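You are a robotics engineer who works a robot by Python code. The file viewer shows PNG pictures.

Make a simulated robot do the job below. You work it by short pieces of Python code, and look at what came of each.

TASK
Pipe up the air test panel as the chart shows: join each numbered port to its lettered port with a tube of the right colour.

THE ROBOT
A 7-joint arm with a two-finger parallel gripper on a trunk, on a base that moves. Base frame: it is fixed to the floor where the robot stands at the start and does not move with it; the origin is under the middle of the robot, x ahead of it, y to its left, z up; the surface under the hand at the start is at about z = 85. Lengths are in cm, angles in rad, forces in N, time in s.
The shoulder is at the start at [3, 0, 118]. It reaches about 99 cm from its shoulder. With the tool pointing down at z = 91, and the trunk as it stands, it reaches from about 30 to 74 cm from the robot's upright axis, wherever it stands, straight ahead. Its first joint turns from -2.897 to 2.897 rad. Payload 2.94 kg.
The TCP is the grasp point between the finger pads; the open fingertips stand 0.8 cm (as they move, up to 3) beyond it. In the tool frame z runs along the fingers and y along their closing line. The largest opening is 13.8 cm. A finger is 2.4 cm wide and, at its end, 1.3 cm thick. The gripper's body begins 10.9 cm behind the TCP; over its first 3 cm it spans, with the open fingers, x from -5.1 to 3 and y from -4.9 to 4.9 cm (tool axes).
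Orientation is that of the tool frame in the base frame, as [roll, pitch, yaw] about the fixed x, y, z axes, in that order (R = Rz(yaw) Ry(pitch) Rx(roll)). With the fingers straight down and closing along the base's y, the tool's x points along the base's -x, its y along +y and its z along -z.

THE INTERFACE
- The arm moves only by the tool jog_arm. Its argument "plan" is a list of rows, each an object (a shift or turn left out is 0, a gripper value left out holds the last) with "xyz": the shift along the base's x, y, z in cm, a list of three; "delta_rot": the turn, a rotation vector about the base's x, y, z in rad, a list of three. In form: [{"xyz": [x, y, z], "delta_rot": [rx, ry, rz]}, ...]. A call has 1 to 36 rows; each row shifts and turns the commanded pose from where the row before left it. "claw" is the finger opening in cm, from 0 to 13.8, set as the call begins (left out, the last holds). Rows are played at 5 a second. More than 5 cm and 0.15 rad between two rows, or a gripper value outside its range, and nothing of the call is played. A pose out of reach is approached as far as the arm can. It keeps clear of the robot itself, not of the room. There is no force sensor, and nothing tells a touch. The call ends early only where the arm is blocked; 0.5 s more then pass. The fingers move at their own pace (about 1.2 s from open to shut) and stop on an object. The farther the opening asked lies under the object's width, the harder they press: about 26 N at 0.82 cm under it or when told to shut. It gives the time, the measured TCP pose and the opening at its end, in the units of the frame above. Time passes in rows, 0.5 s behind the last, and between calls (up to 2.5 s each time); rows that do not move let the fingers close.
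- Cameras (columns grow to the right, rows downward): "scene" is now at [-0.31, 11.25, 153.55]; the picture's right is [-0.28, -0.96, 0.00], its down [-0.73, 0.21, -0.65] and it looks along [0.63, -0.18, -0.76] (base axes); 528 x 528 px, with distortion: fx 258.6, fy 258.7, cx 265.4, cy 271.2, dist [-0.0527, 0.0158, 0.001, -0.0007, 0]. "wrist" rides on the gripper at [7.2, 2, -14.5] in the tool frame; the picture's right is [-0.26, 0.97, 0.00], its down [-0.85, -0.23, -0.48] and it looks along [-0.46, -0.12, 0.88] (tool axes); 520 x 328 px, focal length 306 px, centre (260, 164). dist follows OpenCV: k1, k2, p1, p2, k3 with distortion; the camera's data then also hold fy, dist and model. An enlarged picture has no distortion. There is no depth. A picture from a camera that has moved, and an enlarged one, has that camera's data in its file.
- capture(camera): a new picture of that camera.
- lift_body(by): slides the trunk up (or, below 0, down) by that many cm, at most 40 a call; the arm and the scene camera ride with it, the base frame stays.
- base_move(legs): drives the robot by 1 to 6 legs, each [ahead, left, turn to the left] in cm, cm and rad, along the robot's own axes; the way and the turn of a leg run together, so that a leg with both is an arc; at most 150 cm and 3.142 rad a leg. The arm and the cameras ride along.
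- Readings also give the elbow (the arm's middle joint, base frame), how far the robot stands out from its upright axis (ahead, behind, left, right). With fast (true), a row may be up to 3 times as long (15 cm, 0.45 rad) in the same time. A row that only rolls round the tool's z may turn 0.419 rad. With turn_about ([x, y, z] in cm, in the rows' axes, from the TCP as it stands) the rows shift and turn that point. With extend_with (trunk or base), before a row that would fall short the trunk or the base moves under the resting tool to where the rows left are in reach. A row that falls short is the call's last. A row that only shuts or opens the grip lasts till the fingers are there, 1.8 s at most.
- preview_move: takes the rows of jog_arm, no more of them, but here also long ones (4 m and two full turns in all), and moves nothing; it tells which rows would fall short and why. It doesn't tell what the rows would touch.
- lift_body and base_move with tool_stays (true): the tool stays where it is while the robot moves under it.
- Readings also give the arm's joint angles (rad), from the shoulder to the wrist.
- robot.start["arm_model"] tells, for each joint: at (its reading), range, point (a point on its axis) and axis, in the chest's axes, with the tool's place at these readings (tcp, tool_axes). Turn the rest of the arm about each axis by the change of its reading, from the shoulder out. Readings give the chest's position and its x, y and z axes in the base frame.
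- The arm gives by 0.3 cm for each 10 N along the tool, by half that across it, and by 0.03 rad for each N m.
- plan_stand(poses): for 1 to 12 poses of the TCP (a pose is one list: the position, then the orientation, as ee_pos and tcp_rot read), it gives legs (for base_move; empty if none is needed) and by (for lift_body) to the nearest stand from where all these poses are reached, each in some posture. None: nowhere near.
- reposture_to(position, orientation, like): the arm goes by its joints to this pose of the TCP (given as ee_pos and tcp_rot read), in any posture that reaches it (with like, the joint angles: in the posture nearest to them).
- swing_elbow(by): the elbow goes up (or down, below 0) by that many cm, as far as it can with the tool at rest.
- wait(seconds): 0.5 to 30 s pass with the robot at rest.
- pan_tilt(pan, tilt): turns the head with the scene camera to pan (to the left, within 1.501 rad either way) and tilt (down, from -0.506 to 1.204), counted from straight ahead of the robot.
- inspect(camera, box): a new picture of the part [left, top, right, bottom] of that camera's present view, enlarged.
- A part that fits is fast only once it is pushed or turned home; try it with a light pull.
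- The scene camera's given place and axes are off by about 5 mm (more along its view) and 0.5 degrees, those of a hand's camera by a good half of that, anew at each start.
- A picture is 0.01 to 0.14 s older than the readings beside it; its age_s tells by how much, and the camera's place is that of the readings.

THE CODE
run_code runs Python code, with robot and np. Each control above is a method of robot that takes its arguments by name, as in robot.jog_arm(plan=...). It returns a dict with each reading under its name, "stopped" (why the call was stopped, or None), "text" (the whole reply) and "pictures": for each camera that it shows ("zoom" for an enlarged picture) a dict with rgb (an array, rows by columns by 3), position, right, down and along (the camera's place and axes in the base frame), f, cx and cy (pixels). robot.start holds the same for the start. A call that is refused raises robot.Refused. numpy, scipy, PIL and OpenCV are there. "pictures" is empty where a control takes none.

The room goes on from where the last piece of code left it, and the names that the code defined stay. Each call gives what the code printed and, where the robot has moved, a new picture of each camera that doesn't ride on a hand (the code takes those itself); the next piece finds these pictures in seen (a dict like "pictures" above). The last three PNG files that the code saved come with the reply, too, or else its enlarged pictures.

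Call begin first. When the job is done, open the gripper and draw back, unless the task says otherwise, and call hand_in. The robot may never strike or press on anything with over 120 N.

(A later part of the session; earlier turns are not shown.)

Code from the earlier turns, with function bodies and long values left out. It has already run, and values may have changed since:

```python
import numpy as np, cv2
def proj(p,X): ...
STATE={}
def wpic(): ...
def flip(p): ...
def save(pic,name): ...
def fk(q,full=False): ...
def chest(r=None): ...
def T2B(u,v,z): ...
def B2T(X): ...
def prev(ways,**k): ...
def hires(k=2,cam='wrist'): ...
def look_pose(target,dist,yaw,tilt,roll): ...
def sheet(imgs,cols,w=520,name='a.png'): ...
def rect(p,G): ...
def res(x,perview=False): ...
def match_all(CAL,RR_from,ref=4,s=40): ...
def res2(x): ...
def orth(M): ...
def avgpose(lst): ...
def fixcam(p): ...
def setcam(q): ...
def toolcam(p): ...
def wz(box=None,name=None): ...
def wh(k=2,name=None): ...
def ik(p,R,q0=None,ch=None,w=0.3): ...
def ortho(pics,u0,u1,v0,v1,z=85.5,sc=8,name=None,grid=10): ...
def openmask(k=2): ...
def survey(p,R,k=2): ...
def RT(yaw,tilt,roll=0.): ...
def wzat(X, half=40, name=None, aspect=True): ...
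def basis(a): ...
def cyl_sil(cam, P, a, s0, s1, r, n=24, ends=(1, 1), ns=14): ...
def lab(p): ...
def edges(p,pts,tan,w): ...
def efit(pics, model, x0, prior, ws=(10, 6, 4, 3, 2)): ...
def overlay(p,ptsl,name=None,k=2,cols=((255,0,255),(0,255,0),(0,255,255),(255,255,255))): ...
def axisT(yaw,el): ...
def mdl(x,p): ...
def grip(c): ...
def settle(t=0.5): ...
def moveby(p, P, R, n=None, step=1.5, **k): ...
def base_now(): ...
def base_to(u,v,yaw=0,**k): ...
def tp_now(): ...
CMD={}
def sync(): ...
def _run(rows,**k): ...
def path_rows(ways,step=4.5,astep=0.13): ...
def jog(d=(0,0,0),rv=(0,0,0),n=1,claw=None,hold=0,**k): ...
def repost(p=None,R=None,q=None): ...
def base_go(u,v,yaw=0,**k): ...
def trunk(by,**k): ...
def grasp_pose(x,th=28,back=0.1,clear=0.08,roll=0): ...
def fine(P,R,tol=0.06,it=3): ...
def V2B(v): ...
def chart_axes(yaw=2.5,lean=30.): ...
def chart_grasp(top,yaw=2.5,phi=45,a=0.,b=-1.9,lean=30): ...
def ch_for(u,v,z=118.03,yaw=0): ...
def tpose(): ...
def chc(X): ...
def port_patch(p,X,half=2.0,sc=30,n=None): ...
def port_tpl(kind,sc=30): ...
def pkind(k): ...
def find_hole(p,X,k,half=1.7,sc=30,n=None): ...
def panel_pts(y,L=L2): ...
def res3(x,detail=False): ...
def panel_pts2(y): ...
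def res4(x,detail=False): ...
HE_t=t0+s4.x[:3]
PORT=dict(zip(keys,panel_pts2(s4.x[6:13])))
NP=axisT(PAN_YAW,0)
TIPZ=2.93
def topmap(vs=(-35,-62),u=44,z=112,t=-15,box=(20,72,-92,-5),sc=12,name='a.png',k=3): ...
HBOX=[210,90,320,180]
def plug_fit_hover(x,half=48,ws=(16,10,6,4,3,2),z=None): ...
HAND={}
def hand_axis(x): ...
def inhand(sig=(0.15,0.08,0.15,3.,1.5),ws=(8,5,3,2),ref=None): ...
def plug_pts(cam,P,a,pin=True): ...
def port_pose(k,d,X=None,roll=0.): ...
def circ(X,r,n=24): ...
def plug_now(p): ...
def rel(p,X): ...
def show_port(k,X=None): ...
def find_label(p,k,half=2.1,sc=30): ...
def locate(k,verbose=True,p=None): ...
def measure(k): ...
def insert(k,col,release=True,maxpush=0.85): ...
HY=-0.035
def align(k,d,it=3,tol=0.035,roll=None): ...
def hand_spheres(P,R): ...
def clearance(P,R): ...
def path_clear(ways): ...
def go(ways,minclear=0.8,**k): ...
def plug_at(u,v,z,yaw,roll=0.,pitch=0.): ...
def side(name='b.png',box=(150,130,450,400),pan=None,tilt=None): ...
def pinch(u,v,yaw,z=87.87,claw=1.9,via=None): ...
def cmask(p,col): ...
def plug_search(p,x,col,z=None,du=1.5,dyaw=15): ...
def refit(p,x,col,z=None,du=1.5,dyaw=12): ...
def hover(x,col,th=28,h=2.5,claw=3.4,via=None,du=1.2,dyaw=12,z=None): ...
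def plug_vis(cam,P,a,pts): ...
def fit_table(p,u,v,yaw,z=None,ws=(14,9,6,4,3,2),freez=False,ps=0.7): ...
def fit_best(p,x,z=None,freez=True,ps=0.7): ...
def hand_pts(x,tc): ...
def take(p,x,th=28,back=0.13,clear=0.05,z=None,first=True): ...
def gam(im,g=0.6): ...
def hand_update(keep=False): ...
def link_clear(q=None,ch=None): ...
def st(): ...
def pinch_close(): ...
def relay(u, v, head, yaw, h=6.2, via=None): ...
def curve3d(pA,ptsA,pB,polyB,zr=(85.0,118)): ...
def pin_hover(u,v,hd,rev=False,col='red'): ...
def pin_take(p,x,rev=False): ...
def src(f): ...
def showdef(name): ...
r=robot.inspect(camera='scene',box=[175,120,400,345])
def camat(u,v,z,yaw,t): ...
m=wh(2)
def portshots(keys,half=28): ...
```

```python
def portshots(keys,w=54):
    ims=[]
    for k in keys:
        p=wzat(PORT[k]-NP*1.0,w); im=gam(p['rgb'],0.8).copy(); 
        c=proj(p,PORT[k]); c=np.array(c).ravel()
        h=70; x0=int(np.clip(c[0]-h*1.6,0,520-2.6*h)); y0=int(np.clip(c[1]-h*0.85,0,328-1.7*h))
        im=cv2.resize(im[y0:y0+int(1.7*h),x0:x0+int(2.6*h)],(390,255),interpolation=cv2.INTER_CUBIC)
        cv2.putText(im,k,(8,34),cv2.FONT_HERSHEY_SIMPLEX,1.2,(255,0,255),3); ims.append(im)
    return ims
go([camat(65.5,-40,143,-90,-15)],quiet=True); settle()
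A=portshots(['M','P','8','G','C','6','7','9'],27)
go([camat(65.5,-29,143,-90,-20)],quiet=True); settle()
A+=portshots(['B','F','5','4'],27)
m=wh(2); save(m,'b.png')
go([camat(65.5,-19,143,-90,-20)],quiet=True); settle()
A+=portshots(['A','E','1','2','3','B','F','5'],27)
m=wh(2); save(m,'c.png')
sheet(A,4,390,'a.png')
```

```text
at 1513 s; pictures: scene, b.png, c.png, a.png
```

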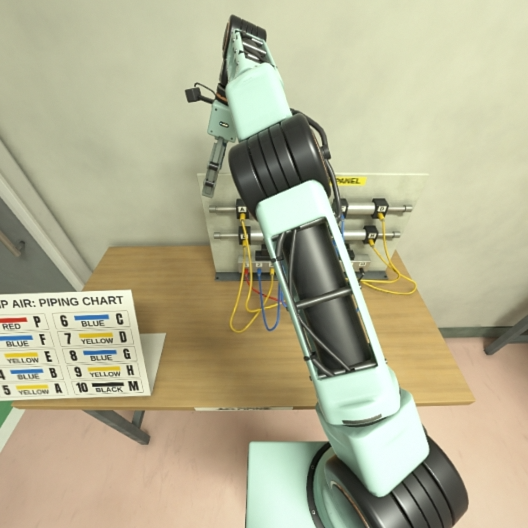

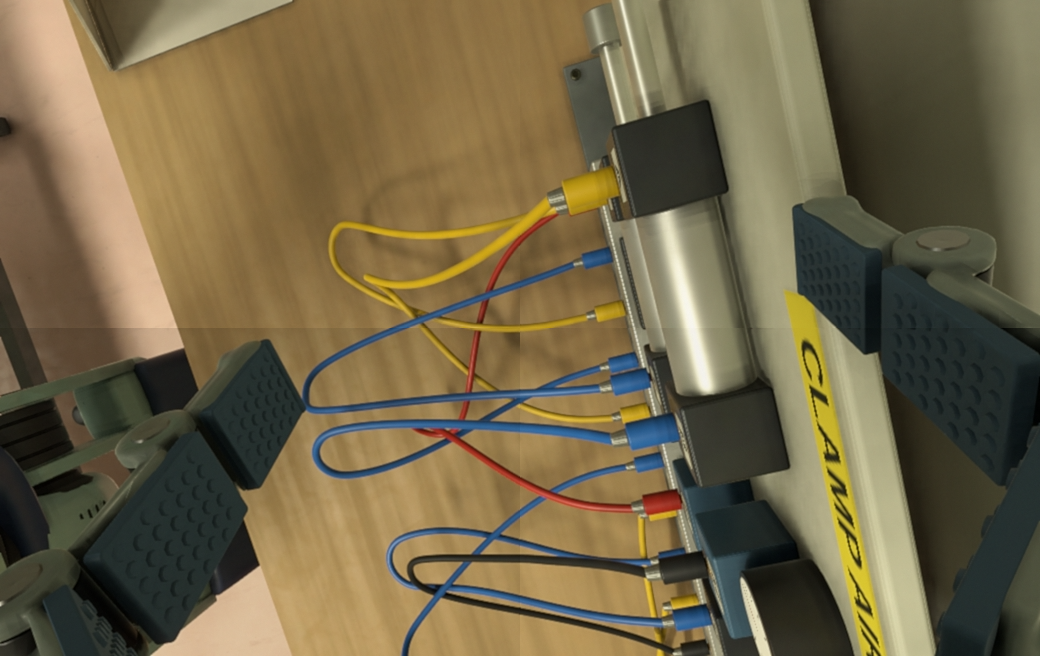

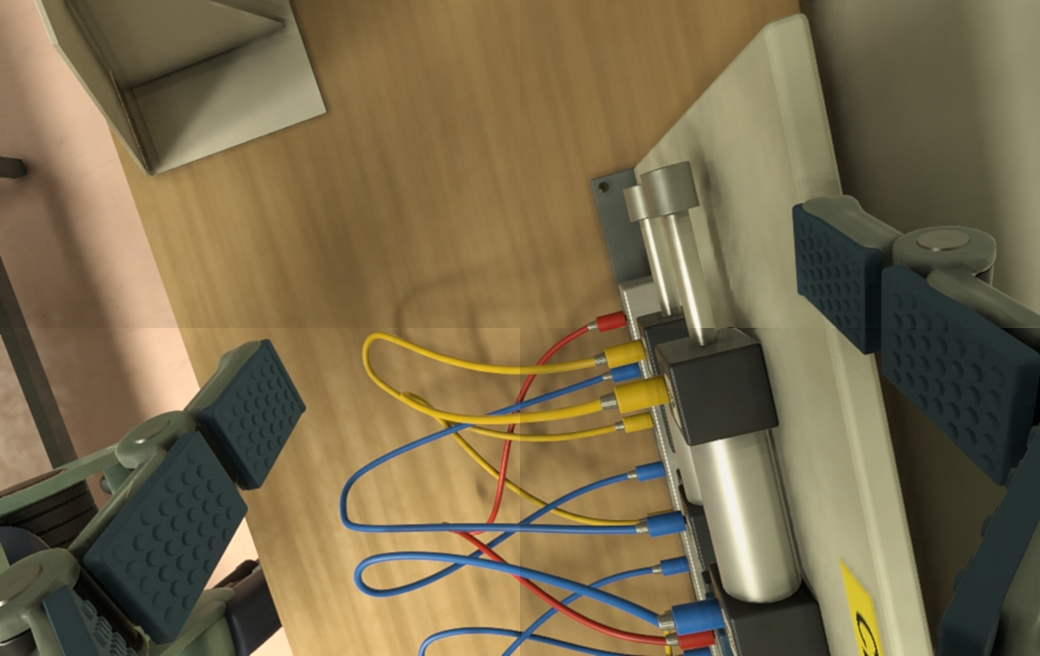

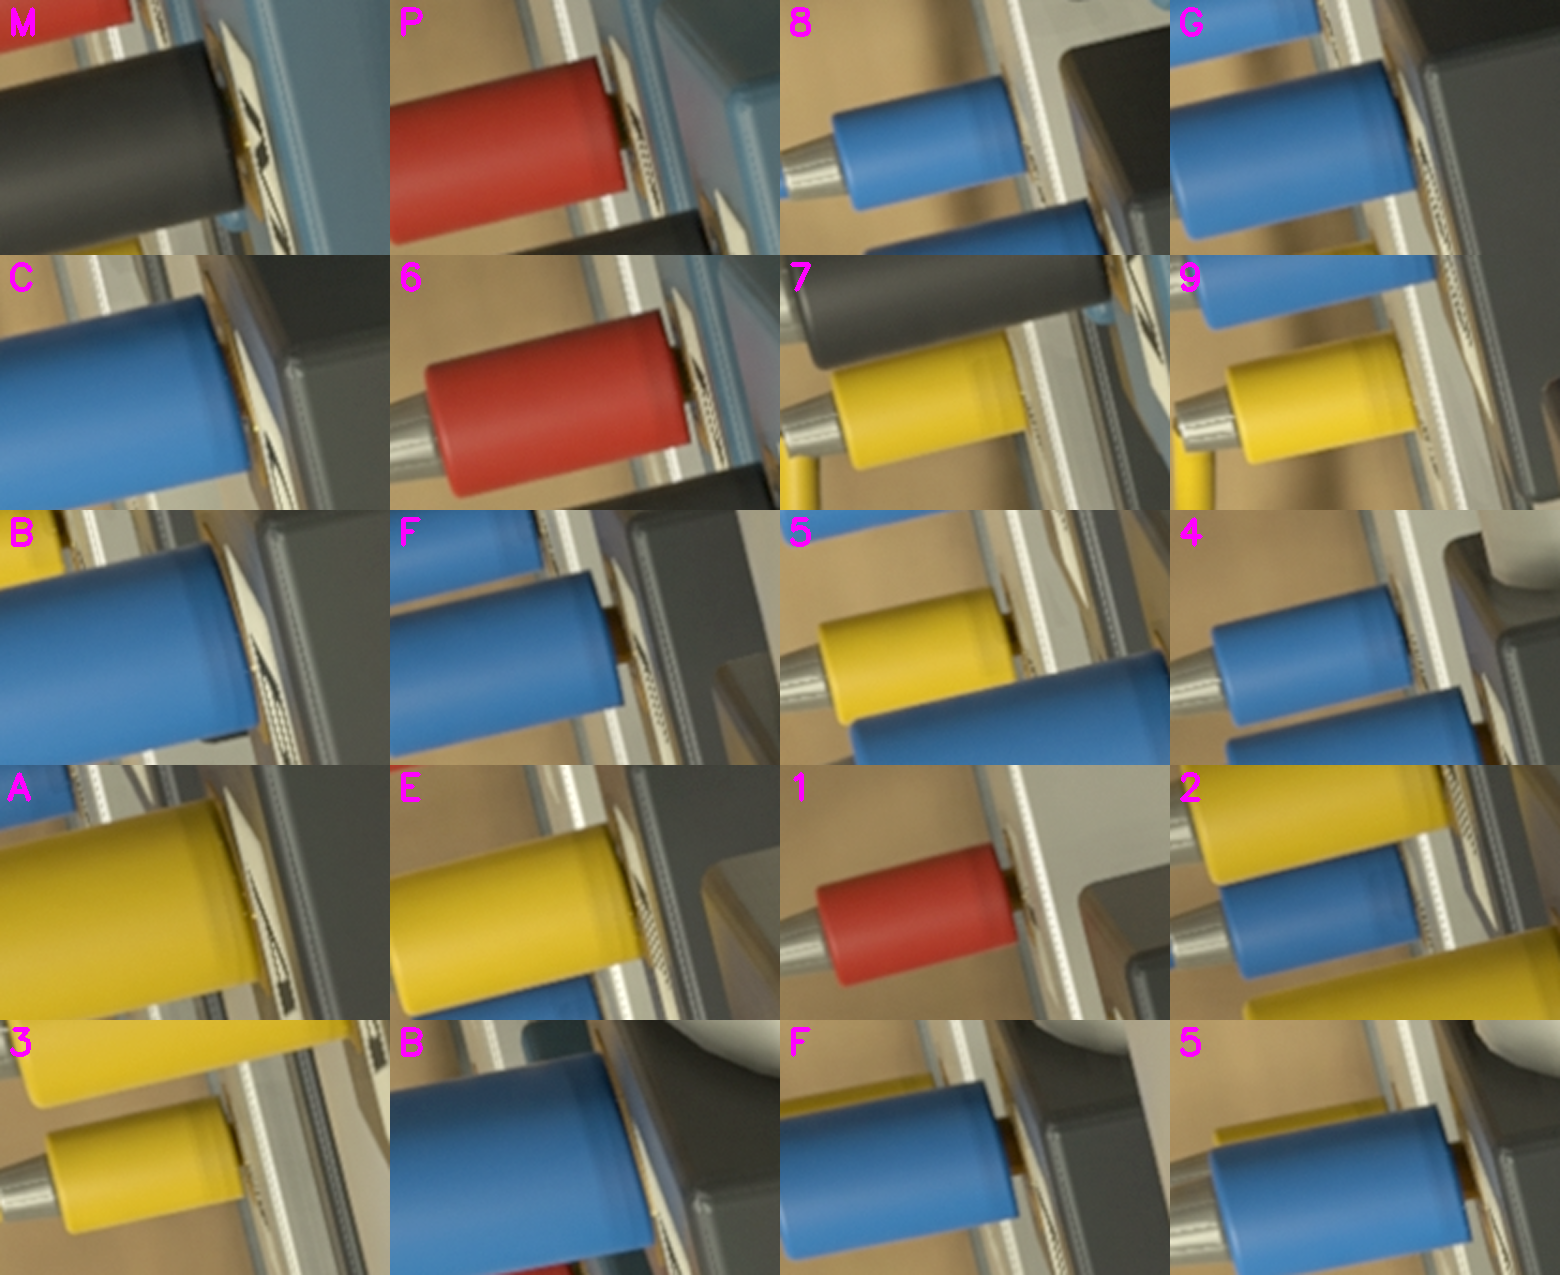

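```python
for n in ['measure','align','rel','grasp_pose','clearance','path_clear','fine','moveby','jog','hand_axis','show_port','inhand']: showdef(n)
print(TIPZ,HY,{k:np.round(B2T(v),2).tolist() for k,v in PORT.items()})
go([camat(67,-53,143,-90,-15)],quiet=True); settle()
A=portshots(['D','H','10','9','6','7','C','M'],27)
sheet(A,4,390,'a.png')
```

```text
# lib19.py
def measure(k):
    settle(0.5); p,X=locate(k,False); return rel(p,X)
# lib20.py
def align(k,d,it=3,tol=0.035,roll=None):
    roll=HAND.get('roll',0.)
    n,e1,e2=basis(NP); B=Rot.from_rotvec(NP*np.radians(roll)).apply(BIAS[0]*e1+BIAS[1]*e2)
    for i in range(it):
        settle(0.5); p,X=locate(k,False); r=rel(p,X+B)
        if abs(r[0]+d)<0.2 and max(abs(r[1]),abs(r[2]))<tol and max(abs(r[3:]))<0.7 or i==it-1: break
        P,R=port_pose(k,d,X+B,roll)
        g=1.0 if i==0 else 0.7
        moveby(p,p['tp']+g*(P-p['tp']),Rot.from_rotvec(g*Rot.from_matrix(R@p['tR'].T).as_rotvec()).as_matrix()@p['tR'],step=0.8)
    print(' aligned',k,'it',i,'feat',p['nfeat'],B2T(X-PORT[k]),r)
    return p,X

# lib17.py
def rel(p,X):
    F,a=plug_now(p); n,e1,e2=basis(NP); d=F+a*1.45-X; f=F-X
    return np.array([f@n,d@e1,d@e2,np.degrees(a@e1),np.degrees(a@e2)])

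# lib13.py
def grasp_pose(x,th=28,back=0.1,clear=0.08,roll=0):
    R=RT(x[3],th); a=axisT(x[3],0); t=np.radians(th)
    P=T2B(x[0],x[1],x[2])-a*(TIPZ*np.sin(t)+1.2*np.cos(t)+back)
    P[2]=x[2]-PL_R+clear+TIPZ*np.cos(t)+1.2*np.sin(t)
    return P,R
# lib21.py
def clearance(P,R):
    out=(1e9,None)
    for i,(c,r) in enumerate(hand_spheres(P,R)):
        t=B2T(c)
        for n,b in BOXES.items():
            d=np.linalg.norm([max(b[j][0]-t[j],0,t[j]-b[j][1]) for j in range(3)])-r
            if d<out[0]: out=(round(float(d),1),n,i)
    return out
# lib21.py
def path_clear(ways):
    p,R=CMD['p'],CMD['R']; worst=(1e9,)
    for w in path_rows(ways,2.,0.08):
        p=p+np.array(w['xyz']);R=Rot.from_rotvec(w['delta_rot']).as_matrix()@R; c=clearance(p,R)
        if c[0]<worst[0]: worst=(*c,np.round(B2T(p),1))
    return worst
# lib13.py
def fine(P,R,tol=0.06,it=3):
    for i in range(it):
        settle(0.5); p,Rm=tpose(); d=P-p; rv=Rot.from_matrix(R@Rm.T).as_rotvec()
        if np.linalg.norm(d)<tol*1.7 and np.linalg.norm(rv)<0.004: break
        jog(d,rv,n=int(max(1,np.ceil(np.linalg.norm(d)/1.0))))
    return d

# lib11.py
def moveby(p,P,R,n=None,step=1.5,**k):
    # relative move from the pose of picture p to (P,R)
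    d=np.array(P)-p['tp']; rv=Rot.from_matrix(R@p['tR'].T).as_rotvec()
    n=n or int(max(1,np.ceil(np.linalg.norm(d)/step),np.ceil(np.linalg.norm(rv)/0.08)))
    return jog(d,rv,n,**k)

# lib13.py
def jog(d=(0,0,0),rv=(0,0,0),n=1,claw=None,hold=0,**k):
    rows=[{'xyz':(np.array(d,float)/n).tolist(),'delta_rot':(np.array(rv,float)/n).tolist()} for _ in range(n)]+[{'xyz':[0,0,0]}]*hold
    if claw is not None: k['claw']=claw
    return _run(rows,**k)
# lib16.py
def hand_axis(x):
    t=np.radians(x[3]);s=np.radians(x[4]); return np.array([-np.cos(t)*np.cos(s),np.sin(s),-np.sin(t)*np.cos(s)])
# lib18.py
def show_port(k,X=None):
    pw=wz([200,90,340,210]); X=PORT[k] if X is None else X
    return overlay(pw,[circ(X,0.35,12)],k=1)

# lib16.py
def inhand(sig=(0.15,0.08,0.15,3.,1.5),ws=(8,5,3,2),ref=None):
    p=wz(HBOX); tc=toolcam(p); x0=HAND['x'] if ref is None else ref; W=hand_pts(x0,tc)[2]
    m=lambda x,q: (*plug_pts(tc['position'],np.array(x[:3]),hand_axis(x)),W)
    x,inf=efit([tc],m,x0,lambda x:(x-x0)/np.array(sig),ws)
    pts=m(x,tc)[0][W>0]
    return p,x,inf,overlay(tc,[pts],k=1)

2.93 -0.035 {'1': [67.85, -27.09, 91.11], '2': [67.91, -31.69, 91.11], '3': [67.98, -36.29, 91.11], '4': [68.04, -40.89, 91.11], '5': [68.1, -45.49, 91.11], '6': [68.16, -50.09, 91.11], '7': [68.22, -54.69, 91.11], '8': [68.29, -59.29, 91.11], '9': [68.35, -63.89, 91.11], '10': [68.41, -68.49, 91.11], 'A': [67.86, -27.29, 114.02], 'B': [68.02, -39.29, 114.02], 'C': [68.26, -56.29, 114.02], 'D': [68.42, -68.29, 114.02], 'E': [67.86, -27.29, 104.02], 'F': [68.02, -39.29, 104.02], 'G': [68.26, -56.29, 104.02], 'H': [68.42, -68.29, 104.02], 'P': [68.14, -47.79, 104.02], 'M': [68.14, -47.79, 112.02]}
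at 1515 s; pictures: scene, a.png
```

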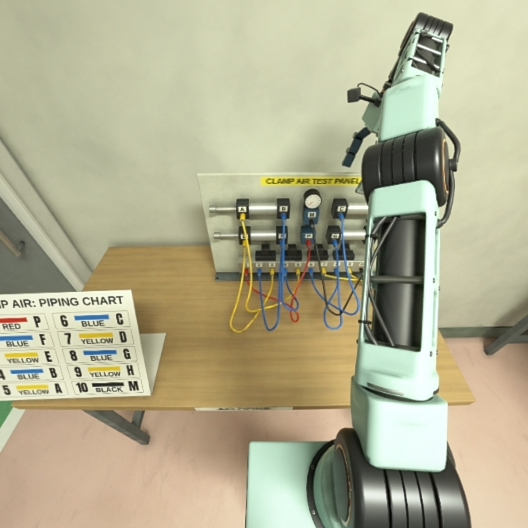

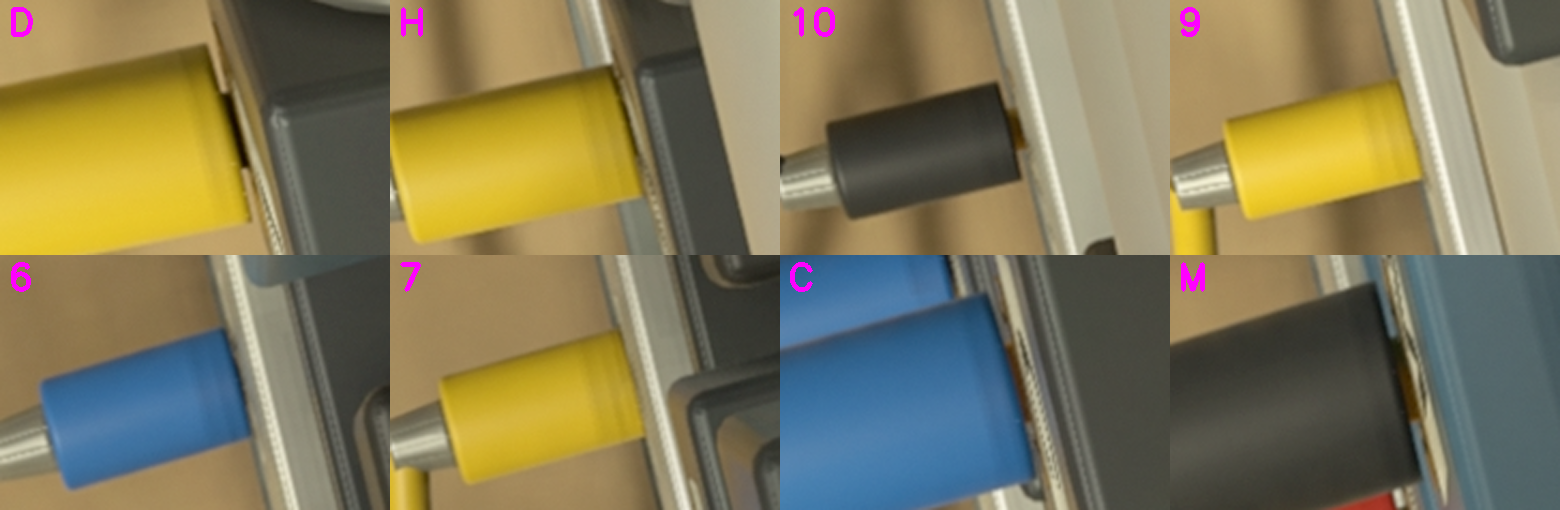

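```python
code='''
def vhand(th,ahead=0.55,h=1.3):
    t=np.radians(th); A=np.array([[-np.cos(t),np.sin(t)],[-np.sin(t),-np.cos(t)]])
    b=np.array([ahead+1.2*np.cos(t)+TIPZ*np.sin(t),h-TIPZ*np.cos(t)-1.2*np.sin(t)])
    x,z=np.linalg.solve(A,b); return np.array([x,HY,z,-th,0.])
def reg_pose(k,th,roll,ahead=0.55,h=1.3,d=0.1):
    HAND.clear(); HAND['x']=vhand(th,ahead,h); HAND['x0']=HAND['x'].copy(); HAND['roll']=roll
    return port_pose(k,d,roll=roll)
'''
open('lib31.py','w').write(code); exec(code)
showdef('locate')
print(vhand(28,0.07,0.65),vhand(28))
go([camat(55,-58,143,-50,0),(T2B(52,-66,130),RT(0,20))],claw=2.6,quiet=True)
base_go(-6,-62); trunk(-6)
P,R=reg_pose('D',28,0); zt=R[:,2]
go([(P-7*zt-1.0*NP,R),(P-3*zt-0.3*NP,R)],step=2,quiet=True); settle()
r=measure('D'); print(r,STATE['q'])
save(dict(rgb=show_port('D')),'a.png')
```

```text
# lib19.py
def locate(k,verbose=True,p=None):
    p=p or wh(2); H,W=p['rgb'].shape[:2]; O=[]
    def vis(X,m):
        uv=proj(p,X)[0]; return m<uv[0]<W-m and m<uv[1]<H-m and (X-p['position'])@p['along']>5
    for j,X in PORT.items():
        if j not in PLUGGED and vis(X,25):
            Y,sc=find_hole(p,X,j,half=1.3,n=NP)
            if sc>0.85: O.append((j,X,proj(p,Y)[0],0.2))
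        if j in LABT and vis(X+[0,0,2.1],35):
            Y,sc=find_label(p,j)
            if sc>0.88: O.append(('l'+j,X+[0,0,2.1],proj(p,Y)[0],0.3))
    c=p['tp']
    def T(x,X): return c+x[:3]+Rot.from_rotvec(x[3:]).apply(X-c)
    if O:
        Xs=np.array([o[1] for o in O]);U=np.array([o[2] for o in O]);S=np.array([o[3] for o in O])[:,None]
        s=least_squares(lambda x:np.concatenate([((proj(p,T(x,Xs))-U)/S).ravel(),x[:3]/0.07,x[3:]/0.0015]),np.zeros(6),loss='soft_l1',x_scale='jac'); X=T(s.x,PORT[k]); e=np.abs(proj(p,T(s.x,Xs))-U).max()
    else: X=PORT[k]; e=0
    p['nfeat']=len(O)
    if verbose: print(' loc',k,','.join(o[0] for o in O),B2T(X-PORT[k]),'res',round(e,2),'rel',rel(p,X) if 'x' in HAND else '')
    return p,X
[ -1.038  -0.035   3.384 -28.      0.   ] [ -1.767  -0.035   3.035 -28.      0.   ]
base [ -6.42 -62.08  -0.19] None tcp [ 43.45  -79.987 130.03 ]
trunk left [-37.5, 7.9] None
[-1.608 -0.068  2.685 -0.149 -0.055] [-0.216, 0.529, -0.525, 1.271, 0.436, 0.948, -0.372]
at 1528 s; pictures: scene, a.png
```

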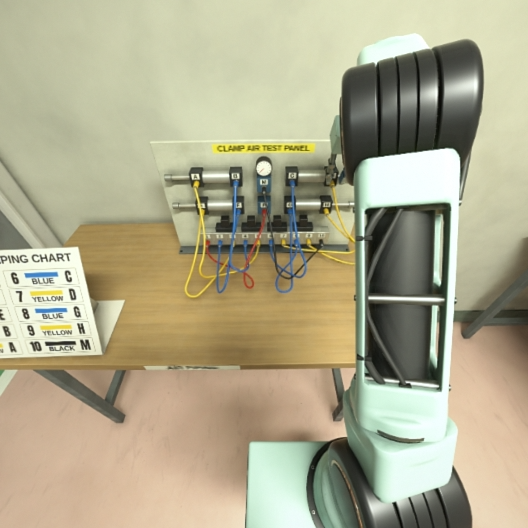

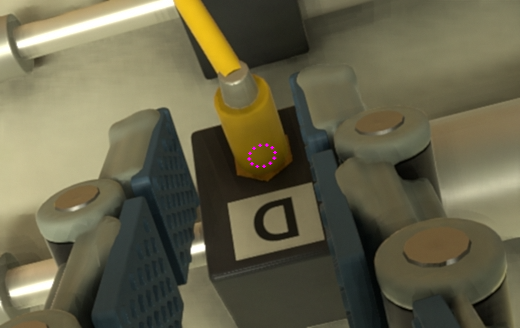

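```python
code='''
def seat_down(k,roll=0.,d=0.1):
    settle(0.5); p,X=locate(k,False); P,R=port_pose(k,d,X,roll); moveby(p,P,R,step=1.0)
    r=measure(k); print(' at',r)
    if abs(r[0]+d)>0.15 or max(abs(r[1]),abs(r[2]))>0.08:
        p,X=locate(k,False); P,R=port_pose(k,d,X,roll); moveby(p,P,R,step=1.0); r=measure(k); print(' at',r)
    return r
def seat_push(k,steps=(0.25,0.25,0.15),pull=0.25):
    grip(0); settle(0.5); print(' grip',STATE['grip'])
    if not 1.25<STATE['grip']<1.6: grip(2.6); raise RuntimeError('bad grip')
    r0=measure(k); print(' closed',r0); ims=[wz(HBOX)['rgb']]; tot=0
    for s in steps:
        jog(NP*s,n=2); tot+=s; r=measure(k); print(' push',round(tot,2),r-r0)
    ims.append(wz(HBOX)['rgb'])
    adv=max(0,min(r[0]-r0[0],0.3)); jog(-NP*(tot-adv),n=2); r=measure(k); print(' relax',r-r0)
    if pull:
        jog(-NP*pull,n=2); r=measure(k); print(' pull',r-r0); jog(NP*pull,n=1); r=measure(k); print(' back',r-r0)
    ims.append(wz(HBOX)['rgb'])
    return ims
'''
open('lib32.py','w').write(code); exec(code)
r=seat_down('D'); o=wz(HBOX)['rgb']
ims=seat_push('D')
sheet([gam(i,0.75) for i in [o]+ims],2,760,'a.png')
```

```text
at [-0.137  0.055 -0.059  0.297 -0.065]
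 grip 1.4
 closed [-0.151  0.007 -0.059  0.211 -0.047]
 push 0.25 [-0.001  0.    -0.001 -0.051 -0.296]
 push 0.5 [ 0.096 -0.008 -0.007 -0.026 -0.539]
 push 0.65 [ 0.106 -0.003 -0.013  0.028 -0.686]
 relax [ 0.113 -0.001 -0.002  0.026 -0.335]
 pull [ 0.105 -0.005  0.01  -0.12   0.065]
 back [ 0.1   -0.007  0.011 -0.152  0.048]
at 1539 s; pictures: scene, a.png
```

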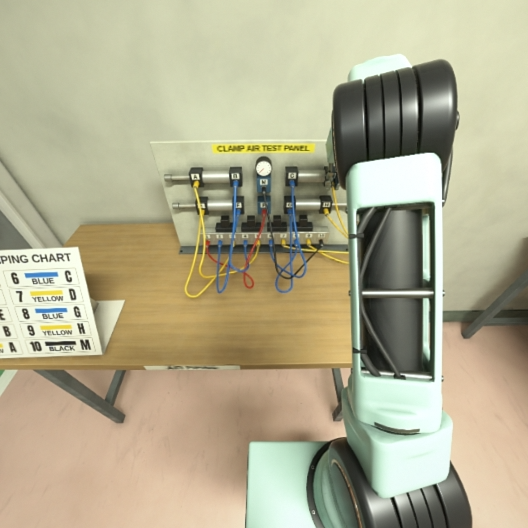

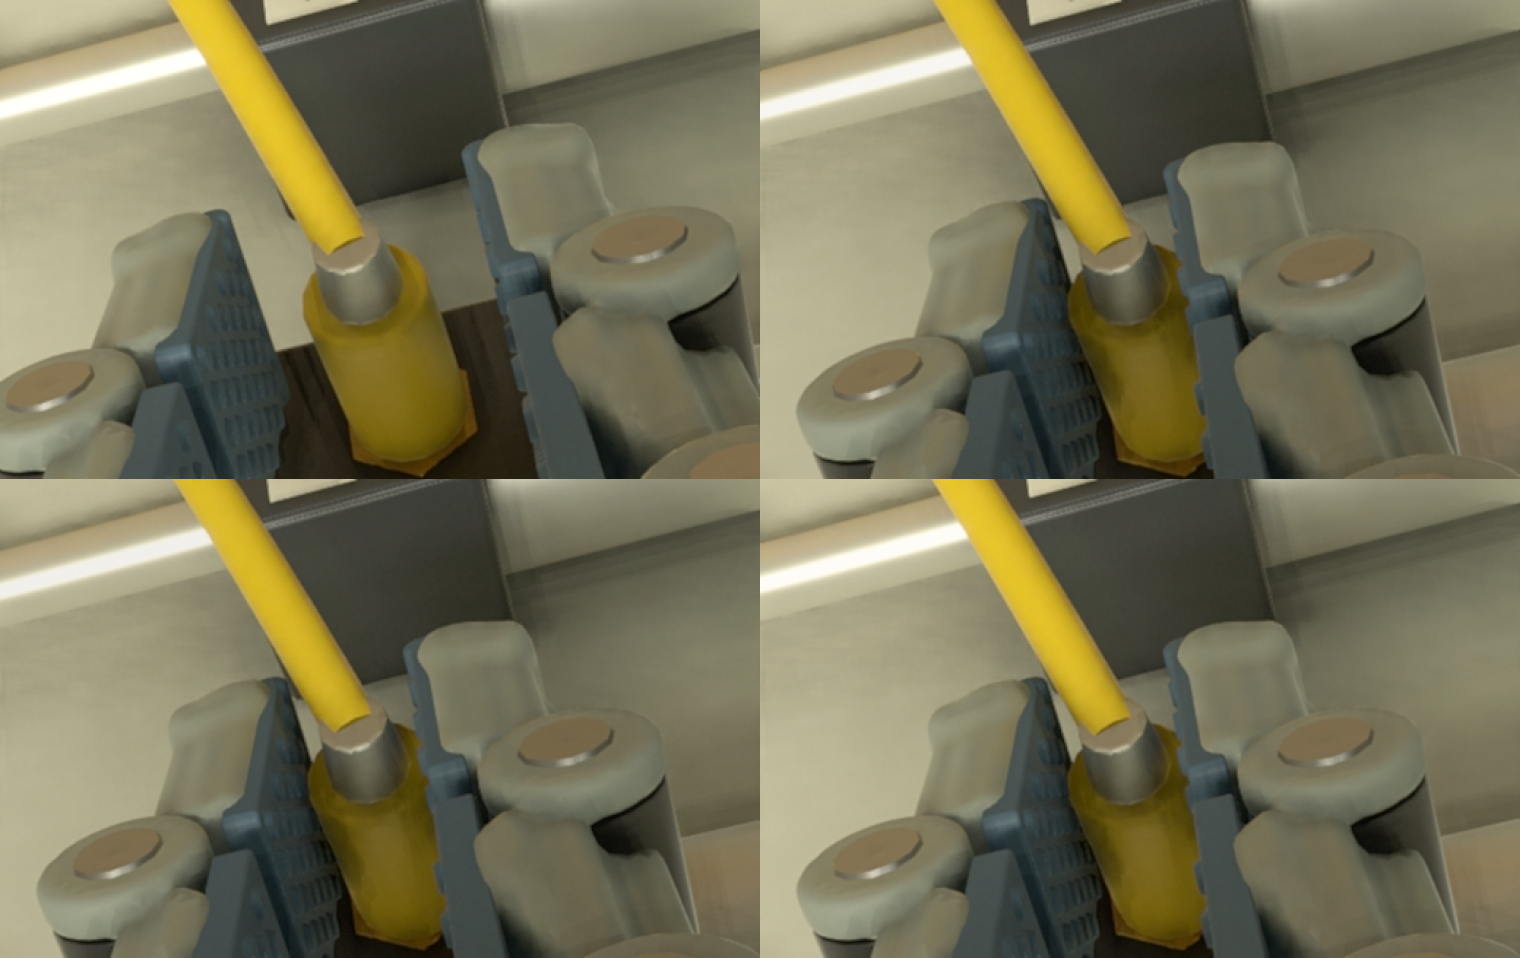

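```python
code='''
def seat_off(back=8,claw=2.6):
    grip(claw); zt=CMD['R'][:,2]; go([(CMD['p']-3*zt-0.3*NP,None),(CMD['p']-back*zt-1.5*NP,None)],step=1.5,quiet=True)
def edge_view(keys,v,t=-18,z=143):
    u=67.85+(-27.09-v)*0.0135-0.6
    go([camat(u,v,z,-90,t)],claw=13.8,quiet=True); settle(); ims=[]
    for k in keys:
        p=wzat(PORT[k]-NP*0.5,27); 
        n,e1,e2=basis(NP); w=PORT[k]-np.array(p['position']); w/=np.linalg.norm(w); s=np.cross(w,NP); s/=np.linalg.norm(s)
        a=np.linspace(-1.6,1.0,260); b=np.linspace(-1.1,1.1,220); X=PORT[k]+a[None,:,None]*NP+b[:,None,None]*s
        uv=proj(p,X.reshape(-1,3)).reshape(220,260,2).astype(np.float32)
        im=cv2.remap(gam(p['rgb'],0.75),uv[...,0]-0.5,uv[...,1]-0.5,cv2.INTER_CUBIC)
        cv2.putText(im,k,(6,30),cv2.FONT_HERSHEY_SIMPLEX,1.0,(255,0,255),2); ims.append(im)
    return ims
'''
open('lib33.py','w').write(code); exec(code)
seat_off(); go([(T2B(52,-66,130),RT(0,15))],quiet=True)
base_go(2,-48); trunk(6)
go([camat(62,-55,144,-50,0)],quiet=True)
A=edge_view(['D','H','10','9','7','6','C','M'],-53)
A+=edge_view(['8','G','P','M'],-40)
A+=edge_view(['B','F','5','4'],-29)
A+=edge_view(['A','E','1','2','3'],-19)
A+=edge_view(['4','2','3'],-23)
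sheet(A,6,260,'a.png')
```

```text
base [  1.86 -47.64  -0.02] None tcp [ 60.897 -51.719 129.95 ]
trunk left [-43.5, 1.9] None
Traceback (most recent call last):
  File "code177", line 20, in <module>
    A=edge_view(['D','H','10','9','7','6','C','M'],-53)
RuntimeError: preview: would fall short: row 1, 2 (row 1: joint 6 at its end (1 is at the shoulder); short by 1.0 cm and 0.122 rad; another posture of the arm reaches the last pose; with extend_with the robot looks for a place from which the rows are in reach)
at 1549 s; pictures: scene
```

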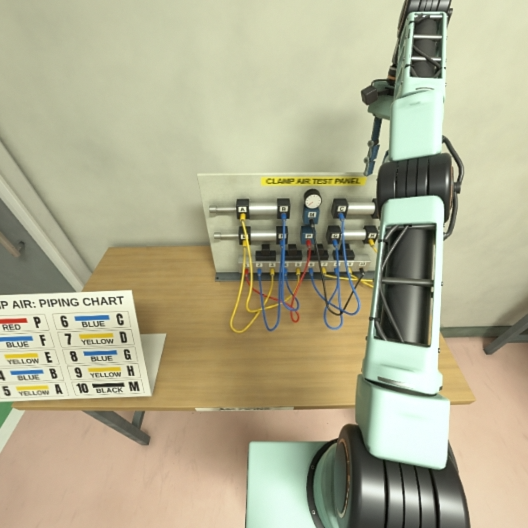

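```python
print(STATE['q'])
go([camat(58,-53,142,-70,0),camat(60,-53,142,-90,-10)],quiet=True); print(STATE['q'])
A=edge_view(['D','H','10','9','7','6','C','M'],-53,t=-15,z=142)
A+=edge_view(['8','G','P','M'],-40,t=-15,z=142)
A+=edge_view(['B','F','5','4'],-29,z=142)
A+=edge_view(['A','E','1','2','3'],-19,z=142)
A+=edge_view(['4','2','3'],-23,z=142)
sheet(A,6,260,'a.png')
```

```text
[0.178, 0.96, -0.464, 0.18, 0.417, 2.014, 0.604]
[-0.084, 0.552, -0.618, 1.096, 0.466, 1.658, 1.117]
at 1559 s; pictures: scene, a.png
```

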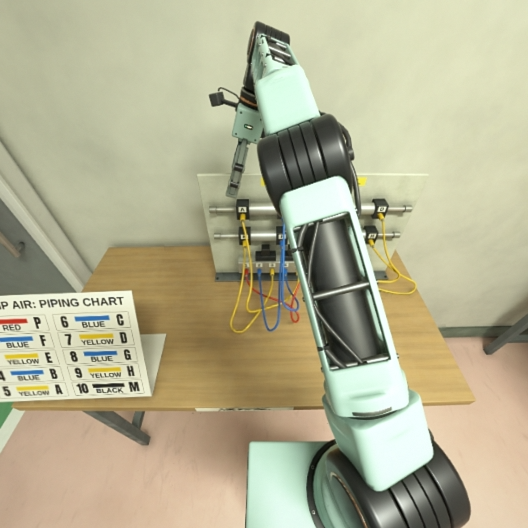

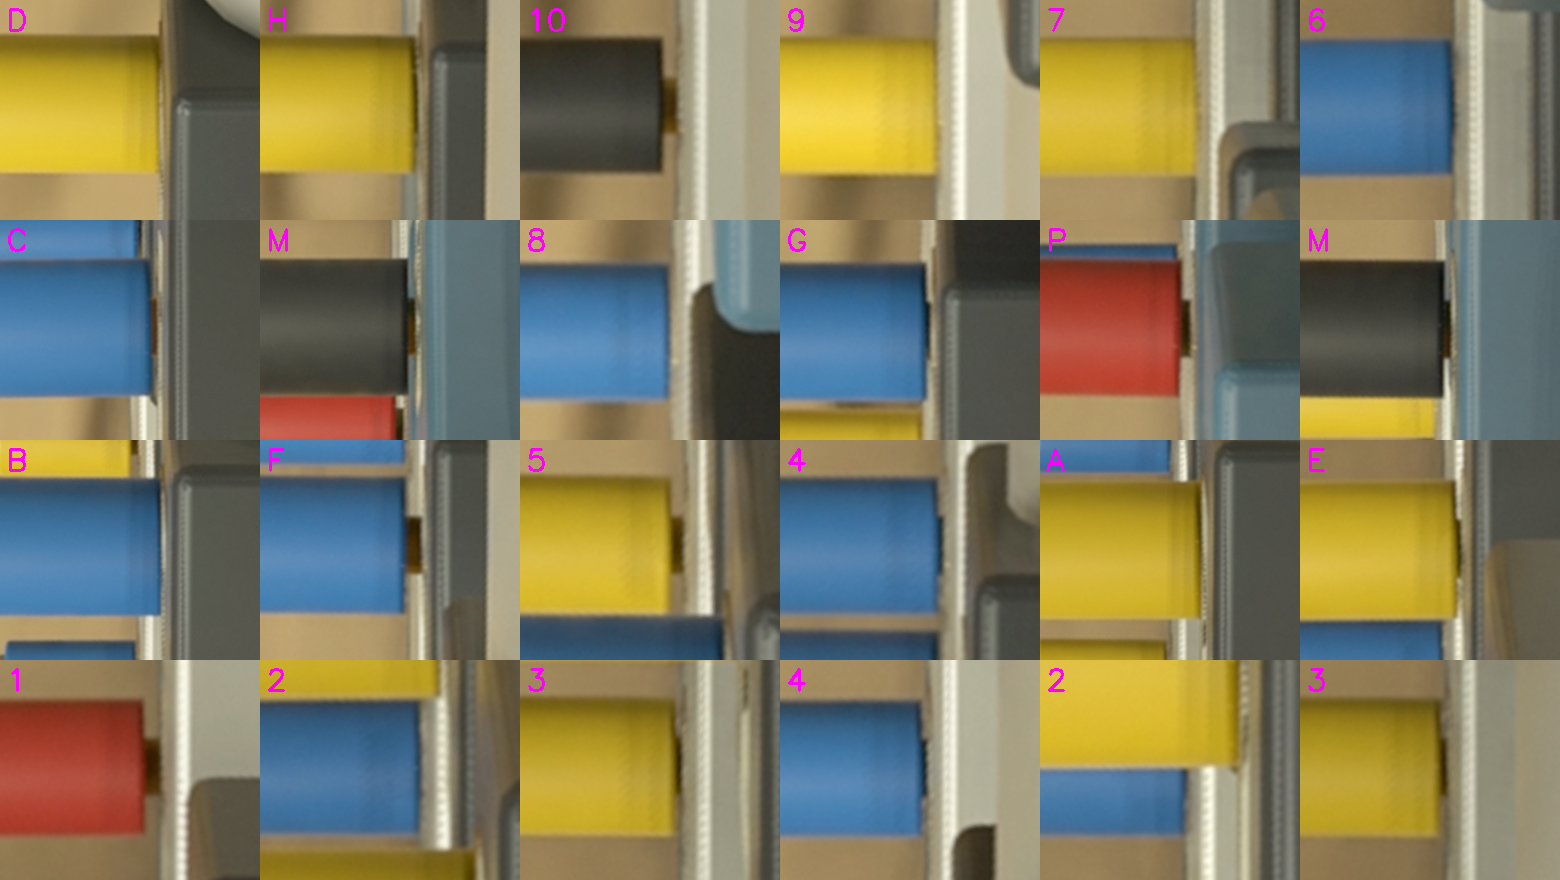

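```python
go([camat(56,-35,142,-70,0),(T2B(50,-50,130),RT(0,20))],claw=2.6,quiet=True)
base_go(-7,-52); trunk(-6)
def reseat(k,th=28,roll=0.,pre=None,steps=(0.3,0.2,0.1)):
    P,R=reg_pose(k,th,roll); zt=R[:,2]
    go((pre or [])+[(P-8*zt-1.5*NP,R),(P-3*zt-0.3*NP,R)],step=2,claw=2.6,quiet=True)
    seat_down(k,roll); o=wz(HBOX)['rgb']; ims=seat_push(k,steps=steps); seat_off(); return [o,ims[-1]]
print('C'); A=reseat('C')
print('M'); A+=reseat('M',pre=[(CMD['p']+[0,0,2]-2*NP,None)])
sheet([gam(i,0.75) for i in A],2,620,'a.png')
```

```text
base [ -6.57 -52.22  -0.31] None tcp [ 41.038 -54.528 129.95 ]
trunk left [-37.5, 7.8] None
C
 at [-0.248 -0.029  0.081 -0.118  0.028]
 at [-0.1   -0.031  0.006 -0.052  0.038]
 grip 1.41
 closed [-0.112  0.012 -0.03   0.156  0.037]
 push 0.3 [ 0.016 -0.003 -0.004  0.076 -0.329]
 push 0.5 [ 0.09  -0.003 -0.007  0.204 -0.487]
 push 0.6 [ 0.097 -0.012 -0.013  0.207 -0.503]
 relax [ 0.092 -0.018 -0.003  0.108 -0.135]
 pull [ 0.088 -0.017 -0.    -0.011  0.281]
 back [ 0.093 -0.016 -0.009  0.072 -0.076]
M
 at [ 0.     0.071 -0.072  0.163 -0.053]
 grip 1.38
 closed [-0.016  0.009 -0.075  0.041 -0.058]
 push 0.3 [ 0.003 -0.001 -0.005  0.02  -0.34 ]
 push 0.5 [ 0.018 -0.001 -0.006  0.056 -0.477]
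 push 0.6 [ 0.09  -0.003 -0.004  0.055 -0.525]
 relax [ 0.09  -0.006  0.     0.062 -0.099]
 pull [ 0.087 -0.009  0.004 -0.075  0.058]
 back [ 0.086 -0.009  0.002  0.029 -0.051]
at 1599 s; pictures: scene, a.png
```

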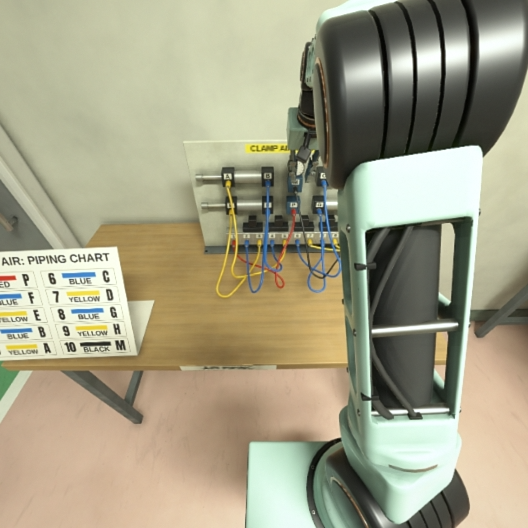

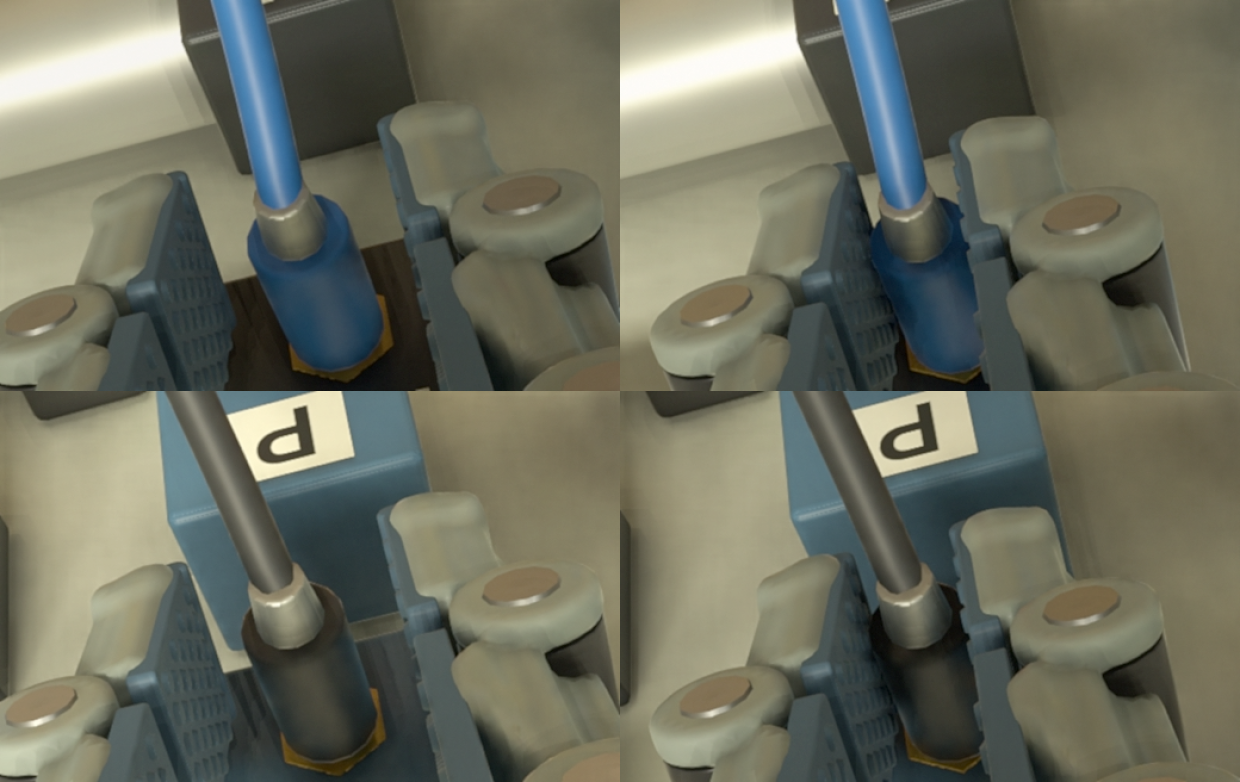

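```python
GAP={'H':0.03,'10':0.17,'G':0.04,'P':0.11,'F':0.17,'5':0.14,'4':0.05,'E':0.05,'1':0.17,'3':0.07}
code='''
def seat_push2(k,maxover=0.72,pull=0.2):
    grip(0); settle(0.5); print(' grip',STATE['grip'])
    if not 1.25<STATE['grip']<1.6: grip(2.6); raise RuntimeError('bad grip')
    r0=measure(k); print(' closed',r0); ims=[wz(HBOX)['rgb']]; tot=0; g=GAP[k]; last=0; s=0.4
    while True:
        jog(NP*s,n=2); tot+=s; r=measure(k); a=r[0]-r0[0]; print(' push',round(tot,2),r-r0)
        if (a>g-0.025 and a-last<0.025 and tot-a>0.42) or tot-min(max(a,0),g)>maxover-0.05: break
        last=a; s=0.12
    adv=max(0,min(a,g+0.03)); jog(-NP*(tot-adv+pull),n=3); r=measure(k); print(' pull',r-r0); jog(NP*pull,n=1)
    ims.append(wz(HBOX)['rgb'])
    return ims
def both(name='a.png'):
    a=flip(wh(2))['rgb']; save(dict(rgb=gam(a,0.8)),name)
'''
open('lib34.py','w').write(code); exec(code)
P,R=reg_pose('P',28,0); zt=R[:,2]
go([(P-14*zt-0.8*NP,R)],claw=5,quiet=True); go([(P-9*zt-0.6*NP,R)],step=1.5,quiet=True); settle(); a=flip(wh(1))['rgb']
go([(P-3*zt-0.3*NP,R)],step=1.5,quiet=True); grip(2.6); settle(); b=flip(wh(1))['rgb']
sheet([gam(a,0.8),gam(b,0.8)],2,780,'a.png')
```

```text
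at 1604 s; pictures: scene, a.png
```

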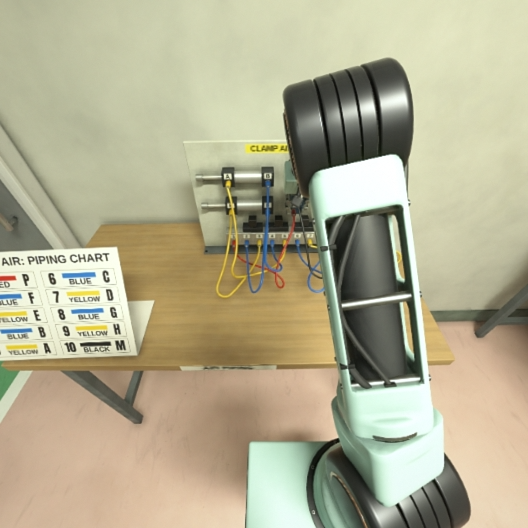

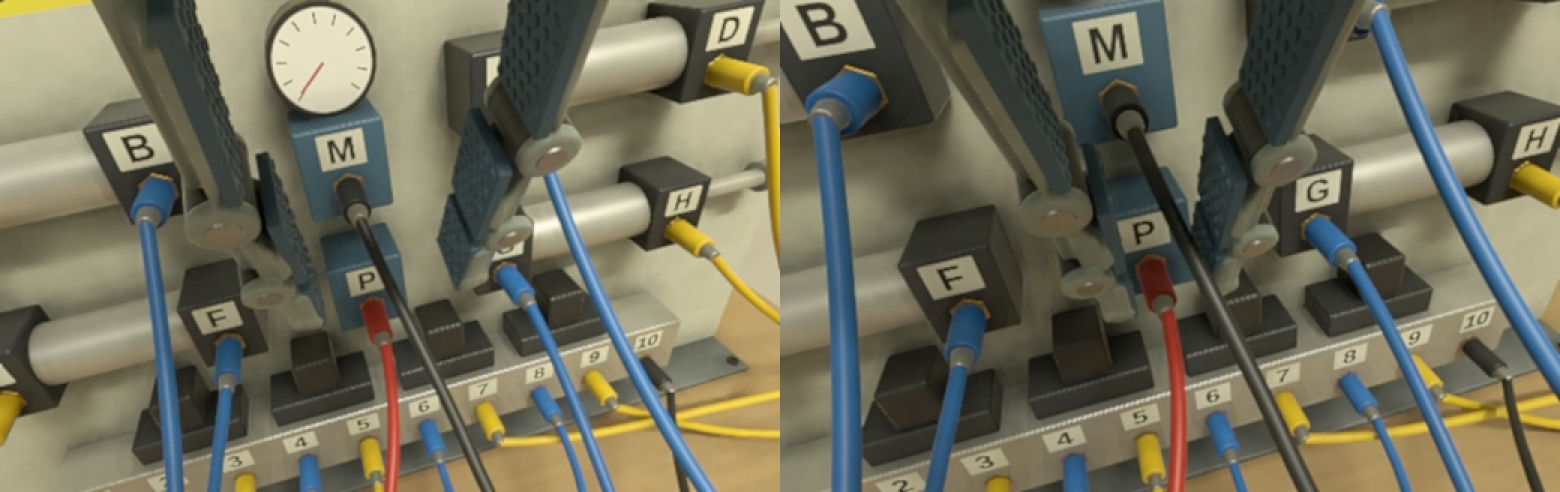

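```python
seat_down('P'); a=flip(wh(1))['rgb']
ims=seat_push2('P'); b=flip(wh(1))['rgb']
def seat_off2(back=14):
    grip(2.6); zt=CMD['R'][:,2]; p0=CMD['p'].copy(); go([(p0-3*zt-0.3*NP,None)],step=1.5,quiet=True); grip(5); go([(p0-back*zt-1.0*NP,None)],step=1.5,quiet=True)
seat_off2(); c=flip(wh(1))['rgb']
sheet([gam(x,0.8) for x in (a,b,c,ims[-1])],2,700,'a.png')
```

```text
at [-0.043  0.125  0.045  0.073  0.026]
 at [-0.053 -0.063 -0.055  0.031  0.012]
 grip 1.38
 closed [-0.059 -0.038 -0.065  0.034 -0.034]
 push 0.4 [-0.001  0.001 -0.002  0.029 -0.232]
 push 0.52 [ 0.107  0.002 -0.001  0.011 -0.4  ]
 push 0.64 [ 0.119  0.004 -0.003  0.057 -0.535]
 pull [ 0.115  0.004  0.006 -0.     0.232]
at 1619 s; pictures: scene, a.png
```

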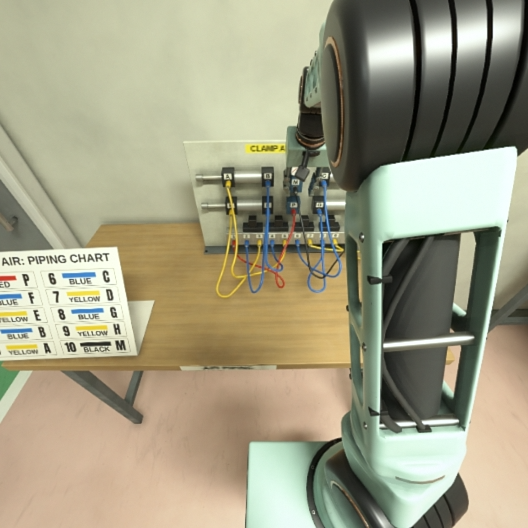

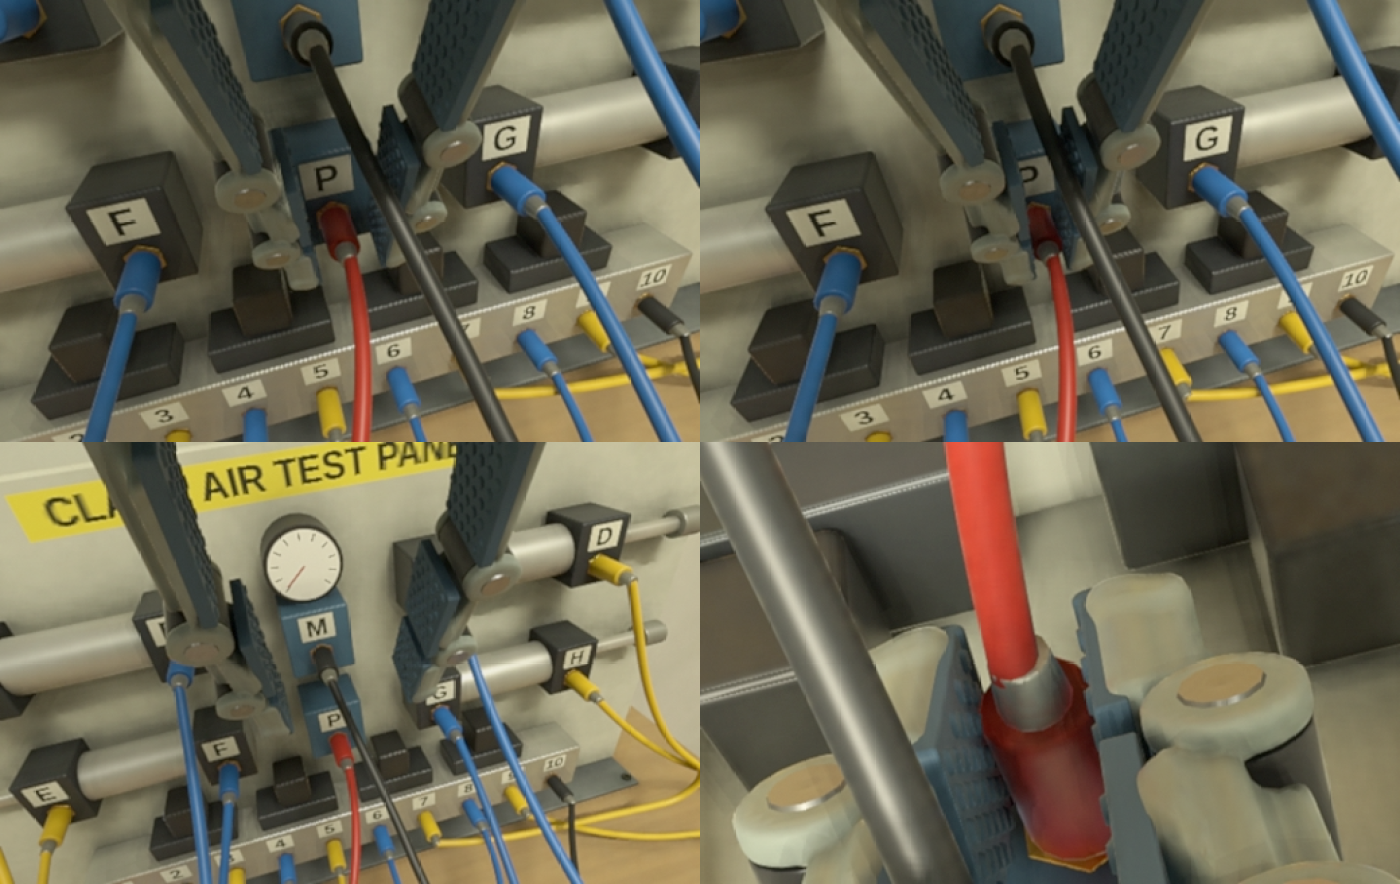

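```python
def reseat_mid(k):
    zt0=CMD['R'][:,2]; P,R=reg_pose(k,28,0); zt=R[:,2]
    up=CMD['p']-zt0*max(0,(P[2]+17*0.883-CMD['p'][2]))/0.883
    go([(up,None),(P-17*zt-0.8*NP,R)],claw=5,quiet=True); go([(P-9*zt-0.6*NP,R)],step=1.5,quiet=True); settle(); a=flip(wh(1))['rgb']
    go([(P-3*zt-0.3*NP,R)],step=1.5,quiet=True); grip(2.6)
    print(k); seat_down(k); ims=seat_push2(k); b=flip(wh(1))['rgb']; seat_off2(15)
    return [a,b]
A=reseat_mid('G'); A+=reseat_mid('F')
sheet([gam(x,0.8) for x in A],2,700,'a.png')
```

```text
G
 at [-0.248 -0.15   0.09  -0.099  0.062]
 at [-0.048 -0.008 -0.016  0.396  0.093]
 grip 1.4
 closed [-0.046 -0.    -0.024  0.397  0.089]
 push 0.4 [ 0.009 -0.005 -0.03  -0.087 -0.528]
 push 0.52 [ 0.065 -0.008 -0.038 -0.059 -0.706]
 push 0.64 [ 0.071 -0.009 -0.044 -0.088 -0.949]
 pull [ 0.065 -0.014 -0.02  -0.253 -0.033]
F
 at [-0.032 -0.145 -0.09   0.098 -0.034]
 at [-0.123  0.006  0.02   0.068 -0.047]
 grip 1.39
 closed [-0.119  0.001  0.022  0.12   0.023]
 push 0.4 [ 0.001 -0.002 -0.012 -0.023 -0.438]
 push 0.52 [ 0.029 -0.005 -0.025  0.002 -0.566]
 push 0.64 [ 0.074 -0.005 -0.025 -0.179 -0.712]
 push 0.76 [ 0.182 -0.006 -0.025 -0.182 -0.594]
 push 0.88 [ 0.189 -0.006 -0.028 -0.104 -0.781]
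 pull [ 0.189 -0.007 -0.    -0.019  0.108]
at 1661 s; pictures: scene, a.png
```

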